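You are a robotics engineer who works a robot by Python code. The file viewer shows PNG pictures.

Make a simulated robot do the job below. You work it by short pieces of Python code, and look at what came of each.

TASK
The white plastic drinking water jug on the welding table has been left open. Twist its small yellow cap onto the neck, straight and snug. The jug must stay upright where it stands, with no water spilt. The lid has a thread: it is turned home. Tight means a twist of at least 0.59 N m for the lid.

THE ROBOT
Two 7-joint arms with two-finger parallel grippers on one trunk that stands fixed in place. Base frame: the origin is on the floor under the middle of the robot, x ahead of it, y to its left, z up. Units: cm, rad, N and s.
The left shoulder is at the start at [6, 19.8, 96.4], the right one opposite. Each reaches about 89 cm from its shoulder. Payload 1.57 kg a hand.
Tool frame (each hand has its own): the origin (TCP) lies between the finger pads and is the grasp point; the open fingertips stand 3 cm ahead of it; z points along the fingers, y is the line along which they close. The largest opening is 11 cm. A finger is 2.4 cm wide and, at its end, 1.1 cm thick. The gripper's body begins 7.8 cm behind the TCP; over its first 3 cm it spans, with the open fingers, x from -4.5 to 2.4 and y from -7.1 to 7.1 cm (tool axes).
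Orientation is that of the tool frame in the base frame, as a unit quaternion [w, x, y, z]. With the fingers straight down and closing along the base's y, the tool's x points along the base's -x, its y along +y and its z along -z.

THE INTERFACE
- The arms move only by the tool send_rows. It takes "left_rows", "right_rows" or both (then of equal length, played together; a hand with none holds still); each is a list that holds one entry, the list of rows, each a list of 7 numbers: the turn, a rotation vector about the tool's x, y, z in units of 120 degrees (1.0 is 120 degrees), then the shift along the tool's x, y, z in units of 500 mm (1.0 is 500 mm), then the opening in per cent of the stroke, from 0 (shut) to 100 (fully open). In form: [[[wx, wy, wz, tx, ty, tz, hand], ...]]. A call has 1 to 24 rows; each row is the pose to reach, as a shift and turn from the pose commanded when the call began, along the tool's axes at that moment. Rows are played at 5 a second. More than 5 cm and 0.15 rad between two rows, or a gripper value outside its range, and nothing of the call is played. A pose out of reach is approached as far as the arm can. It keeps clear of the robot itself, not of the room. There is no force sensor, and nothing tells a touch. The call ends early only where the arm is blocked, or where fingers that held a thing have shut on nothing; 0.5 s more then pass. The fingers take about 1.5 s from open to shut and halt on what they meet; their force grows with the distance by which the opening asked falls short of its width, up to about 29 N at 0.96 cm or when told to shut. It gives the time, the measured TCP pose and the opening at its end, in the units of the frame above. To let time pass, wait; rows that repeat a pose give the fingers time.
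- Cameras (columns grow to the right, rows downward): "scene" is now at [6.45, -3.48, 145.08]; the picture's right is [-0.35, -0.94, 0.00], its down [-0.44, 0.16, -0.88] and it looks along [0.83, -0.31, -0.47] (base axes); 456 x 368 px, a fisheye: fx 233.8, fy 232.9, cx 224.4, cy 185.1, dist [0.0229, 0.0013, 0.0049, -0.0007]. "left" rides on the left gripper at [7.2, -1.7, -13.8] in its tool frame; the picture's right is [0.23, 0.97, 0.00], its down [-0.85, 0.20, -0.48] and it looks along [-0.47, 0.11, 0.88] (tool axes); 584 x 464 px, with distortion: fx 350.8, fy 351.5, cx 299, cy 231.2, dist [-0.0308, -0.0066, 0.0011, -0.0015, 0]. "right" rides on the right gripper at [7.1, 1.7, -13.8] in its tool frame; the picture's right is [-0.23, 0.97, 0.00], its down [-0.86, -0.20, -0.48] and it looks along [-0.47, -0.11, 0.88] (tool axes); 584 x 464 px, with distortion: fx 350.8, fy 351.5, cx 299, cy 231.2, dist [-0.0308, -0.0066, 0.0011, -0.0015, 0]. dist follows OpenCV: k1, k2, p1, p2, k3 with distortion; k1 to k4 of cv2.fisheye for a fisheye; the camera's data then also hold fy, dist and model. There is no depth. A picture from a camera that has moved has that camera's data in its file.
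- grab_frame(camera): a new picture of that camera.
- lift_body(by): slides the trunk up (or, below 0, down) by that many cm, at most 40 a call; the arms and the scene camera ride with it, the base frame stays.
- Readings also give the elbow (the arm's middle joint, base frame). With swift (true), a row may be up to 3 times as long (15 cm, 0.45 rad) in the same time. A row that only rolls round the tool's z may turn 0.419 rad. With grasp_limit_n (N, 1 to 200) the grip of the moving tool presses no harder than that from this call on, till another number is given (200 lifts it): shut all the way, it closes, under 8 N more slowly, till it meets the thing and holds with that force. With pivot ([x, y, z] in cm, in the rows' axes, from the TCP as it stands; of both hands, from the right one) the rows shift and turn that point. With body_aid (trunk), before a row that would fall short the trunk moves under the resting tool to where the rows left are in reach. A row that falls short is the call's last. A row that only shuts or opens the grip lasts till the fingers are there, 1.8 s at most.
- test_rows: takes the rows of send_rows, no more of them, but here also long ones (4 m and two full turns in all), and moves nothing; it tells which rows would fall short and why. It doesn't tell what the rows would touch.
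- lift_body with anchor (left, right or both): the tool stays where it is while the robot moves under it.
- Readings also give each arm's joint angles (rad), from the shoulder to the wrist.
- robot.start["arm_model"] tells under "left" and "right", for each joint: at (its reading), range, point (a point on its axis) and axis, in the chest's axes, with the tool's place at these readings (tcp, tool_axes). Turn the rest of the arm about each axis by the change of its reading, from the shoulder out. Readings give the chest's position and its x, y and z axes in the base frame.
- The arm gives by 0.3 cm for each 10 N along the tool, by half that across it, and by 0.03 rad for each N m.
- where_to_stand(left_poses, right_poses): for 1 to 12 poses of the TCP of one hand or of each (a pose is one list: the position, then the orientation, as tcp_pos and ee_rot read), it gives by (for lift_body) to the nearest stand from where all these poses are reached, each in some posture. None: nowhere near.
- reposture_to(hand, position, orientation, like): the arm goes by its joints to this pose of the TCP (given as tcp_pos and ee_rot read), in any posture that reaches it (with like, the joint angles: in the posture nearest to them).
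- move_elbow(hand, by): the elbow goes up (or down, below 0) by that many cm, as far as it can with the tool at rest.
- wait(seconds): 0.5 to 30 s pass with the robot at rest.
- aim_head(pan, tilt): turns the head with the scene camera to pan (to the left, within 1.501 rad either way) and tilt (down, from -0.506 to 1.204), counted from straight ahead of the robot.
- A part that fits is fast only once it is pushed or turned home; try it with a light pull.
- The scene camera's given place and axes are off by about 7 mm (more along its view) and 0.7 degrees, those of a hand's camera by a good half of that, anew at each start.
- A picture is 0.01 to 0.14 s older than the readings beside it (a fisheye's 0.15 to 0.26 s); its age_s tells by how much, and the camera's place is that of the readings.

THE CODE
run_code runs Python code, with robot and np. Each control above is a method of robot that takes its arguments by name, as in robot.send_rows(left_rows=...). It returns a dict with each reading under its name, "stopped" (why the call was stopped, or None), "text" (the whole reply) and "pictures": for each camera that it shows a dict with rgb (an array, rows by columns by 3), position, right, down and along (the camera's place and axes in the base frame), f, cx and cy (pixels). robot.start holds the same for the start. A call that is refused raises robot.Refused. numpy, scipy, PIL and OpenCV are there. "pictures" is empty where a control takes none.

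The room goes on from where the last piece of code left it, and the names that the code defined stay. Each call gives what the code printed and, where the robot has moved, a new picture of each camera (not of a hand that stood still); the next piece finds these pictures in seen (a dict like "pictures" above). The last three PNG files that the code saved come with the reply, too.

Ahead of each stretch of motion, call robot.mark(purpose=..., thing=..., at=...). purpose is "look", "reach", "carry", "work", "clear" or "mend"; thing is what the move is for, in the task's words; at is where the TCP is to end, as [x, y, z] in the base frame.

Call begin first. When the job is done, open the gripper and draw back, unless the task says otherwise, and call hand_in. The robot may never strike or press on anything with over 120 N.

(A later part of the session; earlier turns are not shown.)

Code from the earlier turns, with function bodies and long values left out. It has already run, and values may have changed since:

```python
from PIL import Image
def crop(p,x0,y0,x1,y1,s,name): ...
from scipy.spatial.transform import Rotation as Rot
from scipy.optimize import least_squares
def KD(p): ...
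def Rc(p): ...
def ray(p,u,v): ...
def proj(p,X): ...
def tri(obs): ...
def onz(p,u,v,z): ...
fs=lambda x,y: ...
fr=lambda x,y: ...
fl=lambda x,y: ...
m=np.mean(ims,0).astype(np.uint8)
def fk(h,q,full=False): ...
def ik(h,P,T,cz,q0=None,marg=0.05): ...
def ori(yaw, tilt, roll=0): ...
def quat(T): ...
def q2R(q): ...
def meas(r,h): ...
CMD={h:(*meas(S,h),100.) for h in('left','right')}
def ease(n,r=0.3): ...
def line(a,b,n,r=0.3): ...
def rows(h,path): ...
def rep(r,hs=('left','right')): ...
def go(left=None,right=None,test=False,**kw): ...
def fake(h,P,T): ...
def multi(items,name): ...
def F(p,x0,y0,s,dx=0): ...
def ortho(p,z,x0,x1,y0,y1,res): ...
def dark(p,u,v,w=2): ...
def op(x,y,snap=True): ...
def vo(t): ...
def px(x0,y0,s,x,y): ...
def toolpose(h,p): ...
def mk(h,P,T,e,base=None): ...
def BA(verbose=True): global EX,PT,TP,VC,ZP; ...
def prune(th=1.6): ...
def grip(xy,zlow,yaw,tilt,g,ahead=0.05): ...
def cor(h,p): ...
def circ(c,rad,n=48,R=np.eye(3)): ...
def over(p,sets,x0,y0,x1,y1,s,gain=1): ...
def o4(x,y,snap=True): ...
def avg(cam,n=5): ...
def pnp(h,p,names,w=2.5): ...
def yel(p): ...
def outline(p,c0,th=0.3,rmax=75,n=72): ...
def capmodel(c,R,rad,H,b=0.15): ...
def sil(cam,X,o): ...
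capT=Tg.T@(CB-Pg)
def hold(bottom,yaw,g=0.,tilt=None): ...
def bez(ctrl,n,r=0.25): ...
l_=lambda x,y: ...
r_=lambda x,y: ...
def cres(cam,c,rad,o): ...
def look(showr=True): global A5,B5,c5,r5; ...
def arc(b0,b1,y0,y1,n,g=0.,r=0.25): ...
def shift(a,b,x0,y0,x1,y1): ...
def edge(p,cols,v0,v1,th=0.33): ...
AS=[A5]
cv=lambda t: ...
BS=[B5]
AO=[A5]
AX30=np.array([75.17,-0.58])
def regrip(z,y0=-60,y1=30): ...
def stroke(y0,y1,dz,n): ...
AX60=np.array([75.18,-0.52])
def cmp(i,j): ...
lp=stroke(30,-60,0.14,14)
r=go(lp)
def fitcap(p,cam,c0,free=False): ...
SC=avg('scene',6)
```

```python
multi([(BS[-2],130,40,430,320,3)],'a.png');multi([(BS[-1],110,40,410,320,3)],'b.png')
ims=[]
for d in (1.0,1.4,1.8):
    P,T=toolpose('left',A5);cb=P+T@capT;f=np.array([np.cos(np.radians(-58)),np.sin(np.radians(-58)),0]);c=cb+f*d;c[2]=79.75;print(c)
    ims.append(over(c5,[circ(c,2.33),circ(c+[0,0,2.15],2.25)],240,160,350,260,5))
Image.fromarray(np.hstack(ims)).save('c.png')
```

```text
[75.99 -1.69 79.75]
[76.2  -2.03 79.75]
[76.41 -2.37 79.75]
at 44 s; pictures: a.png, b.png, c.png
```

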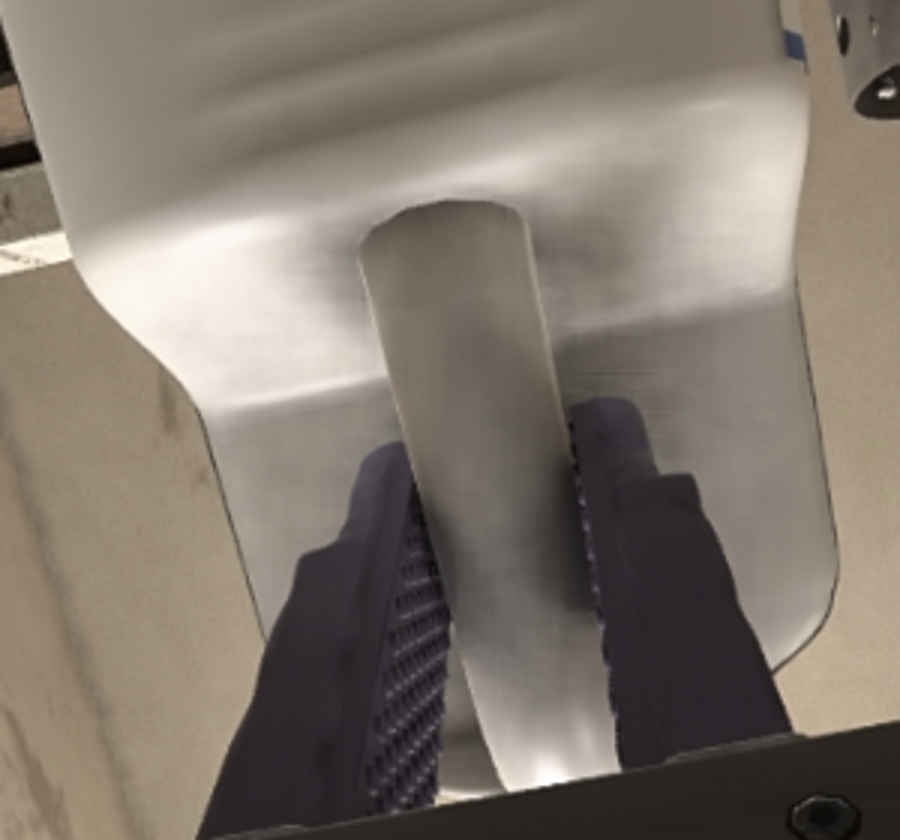

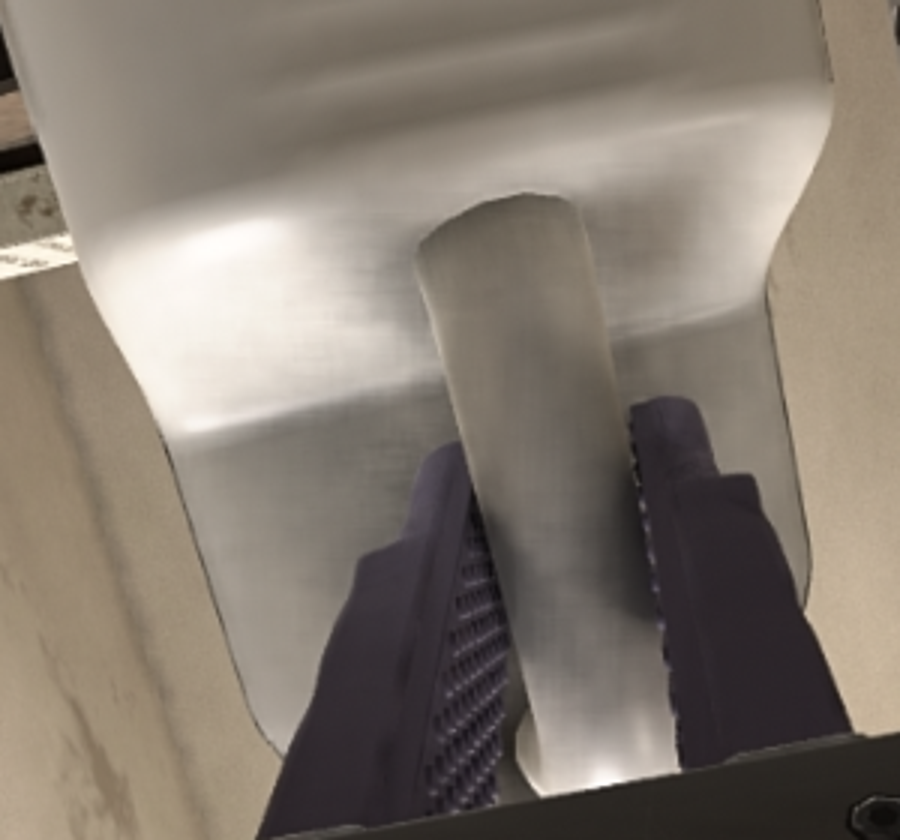

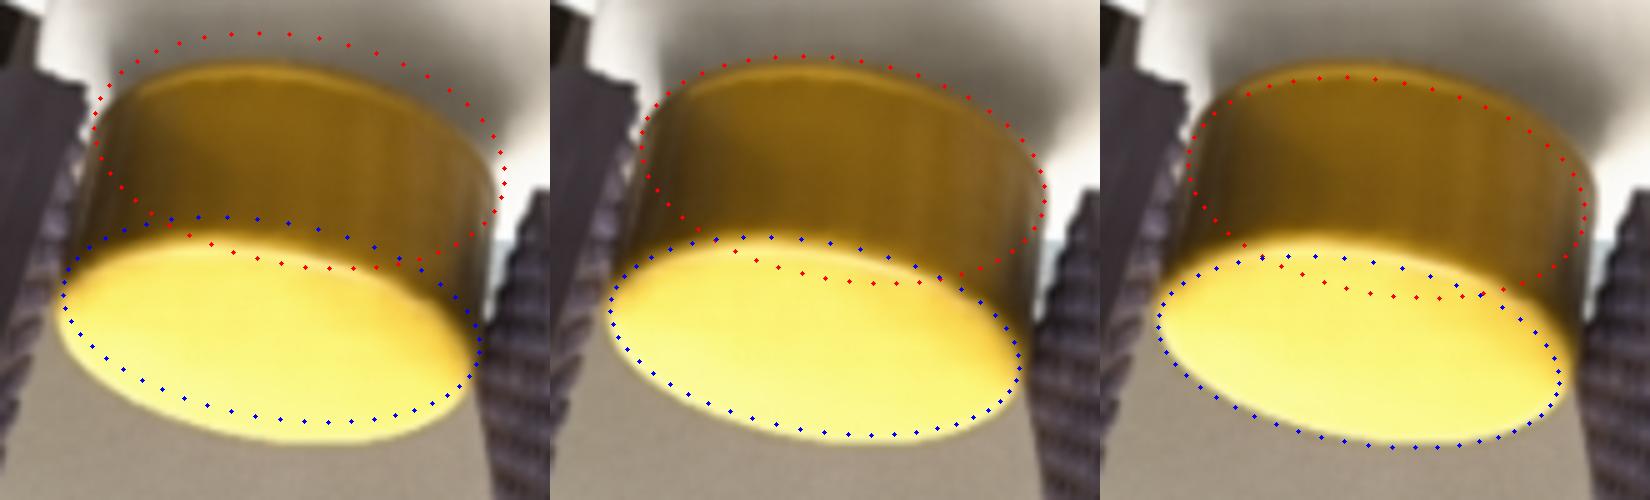

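```python
Pl,Tl,_=CMD['left'];Pr,Tr,_=CMD['right']
l0=(Pl,Tl,62.);r0=(Pr,Tr,38.)
lp=[l0]+line(l0,(Pl-9*Tl[:,2]+np.array([-5.,7,0]),Tl,85.),8)
rp=[r0]+line(r0,(Pr-13*Tr[:,2]+np.array([0,0,3.]),ori(45,62),70.),8)
t=go(lp,rp,test=True)
if 'every row is in reach' in t['text']:
    robot.mark(purpose='clear',thing='yellow cap and water jug',at=lp[-1][0].tolist())
    r=go(lp,rp)
    A6=avg('left');B6=avg('right');c6=cor('left',A6);r6=cor('right',B6)
    c=np.array([76.23,-2.07,79.75])
    ims=[]
    for cam in(c6,r6):
        u,v=proj(cam,c)[0].astype(int);ims.append(over(cam,[circ(c,2.33),circ(c+[0,0,2.15],2.25)],u-55,v-50,u+55,v+55,6))
    Image.fromarray(np.hstack(ims)).save('a.png')
    multi([(m,115,230,205,330,7),(avg('scene',6),115,230,205,330,7)],'b.png')
```

```text
every row is in reach
left t 47.1 pos [67.07 11.66 90.76] dpos [-0.04 -0.16  0.24] drot(deg,base) [ 0.13 -0.23  0.24] open 9.25 q [0.155, 0.642, 0.279, 1.293, 0.007, 0.915, -1.059] elb [27.05, 29.96, 116.9]
right t 47.1 pos [ 60.94 -14.75  78.74] dpos [0.02 0.07 0.15] drot(deg,base) [ 0.05 -0.1  -0.27] open 7.53 q [1.063, 0.857, 0.942, 1.988, 0.798, 0.112, -2.197] elb [20.74, -44.93, 107.24]
stopped None chest [0.13, -0.01, 96.53]
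at 47 s; pictures: scene, right, left, a.png, b.png
```

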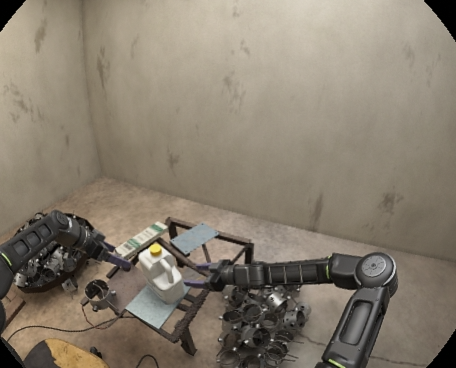

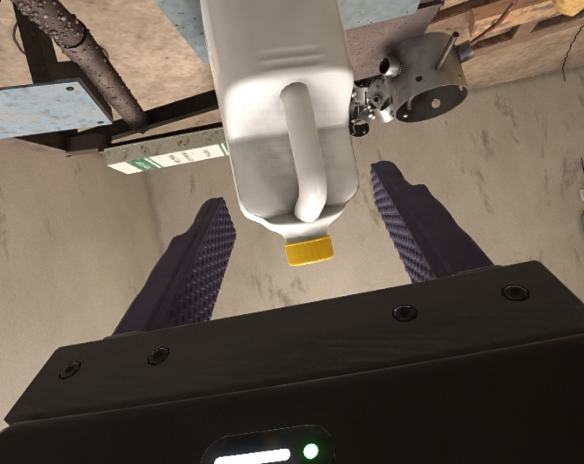

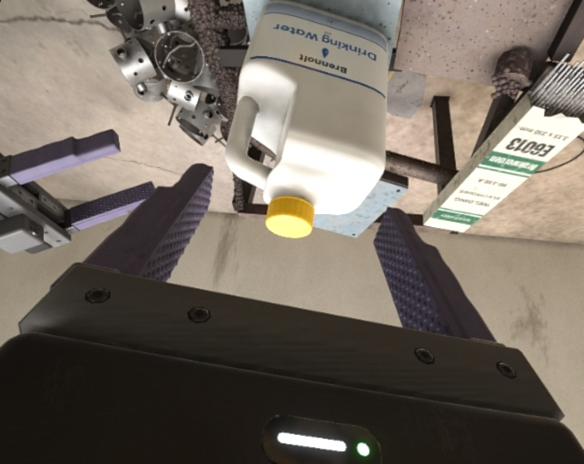

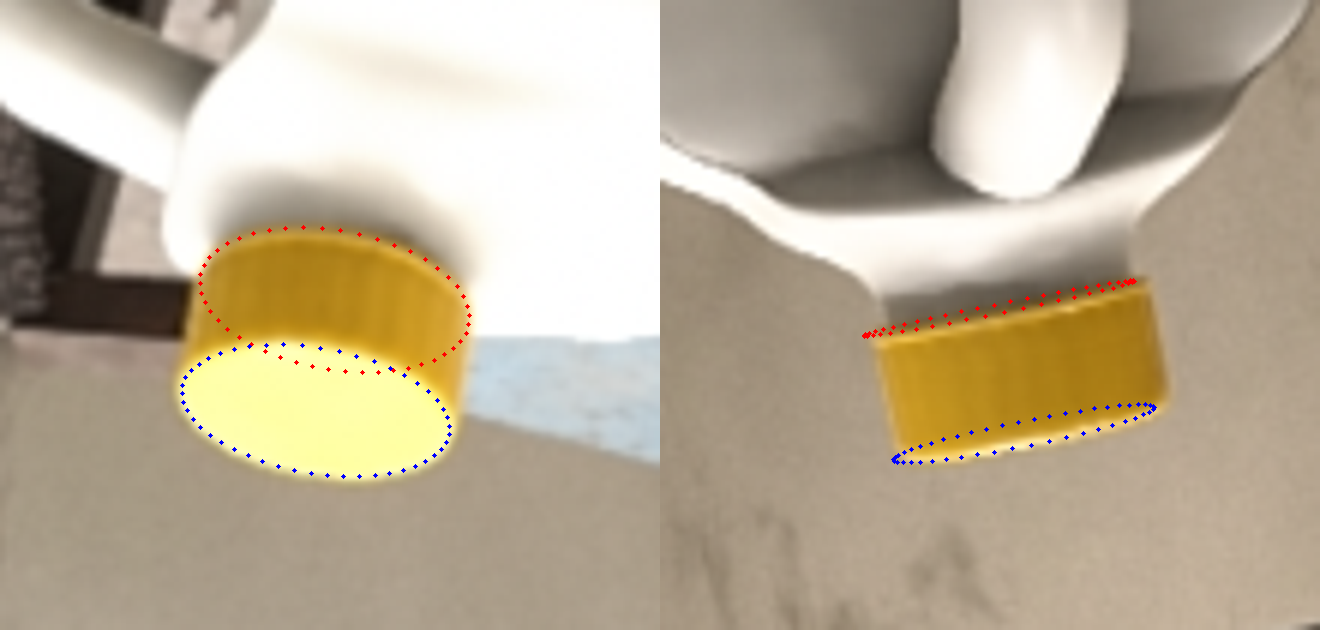

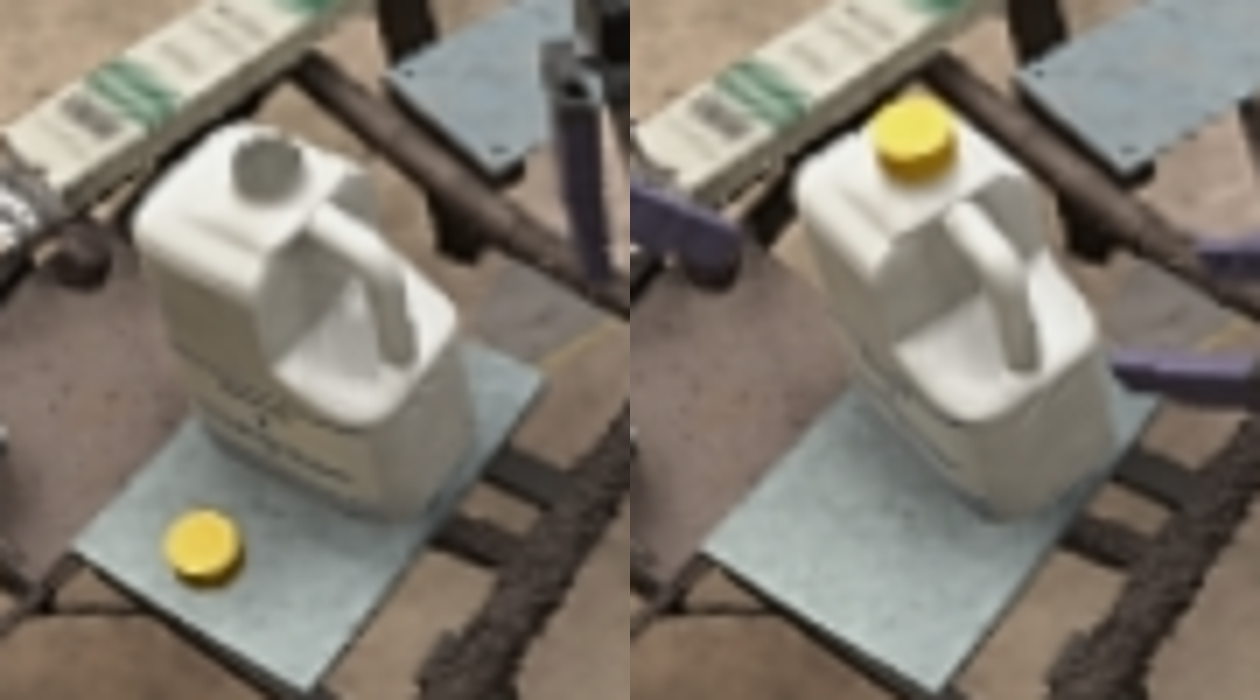

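Request:
hand_in()

```text
Handed in.
```

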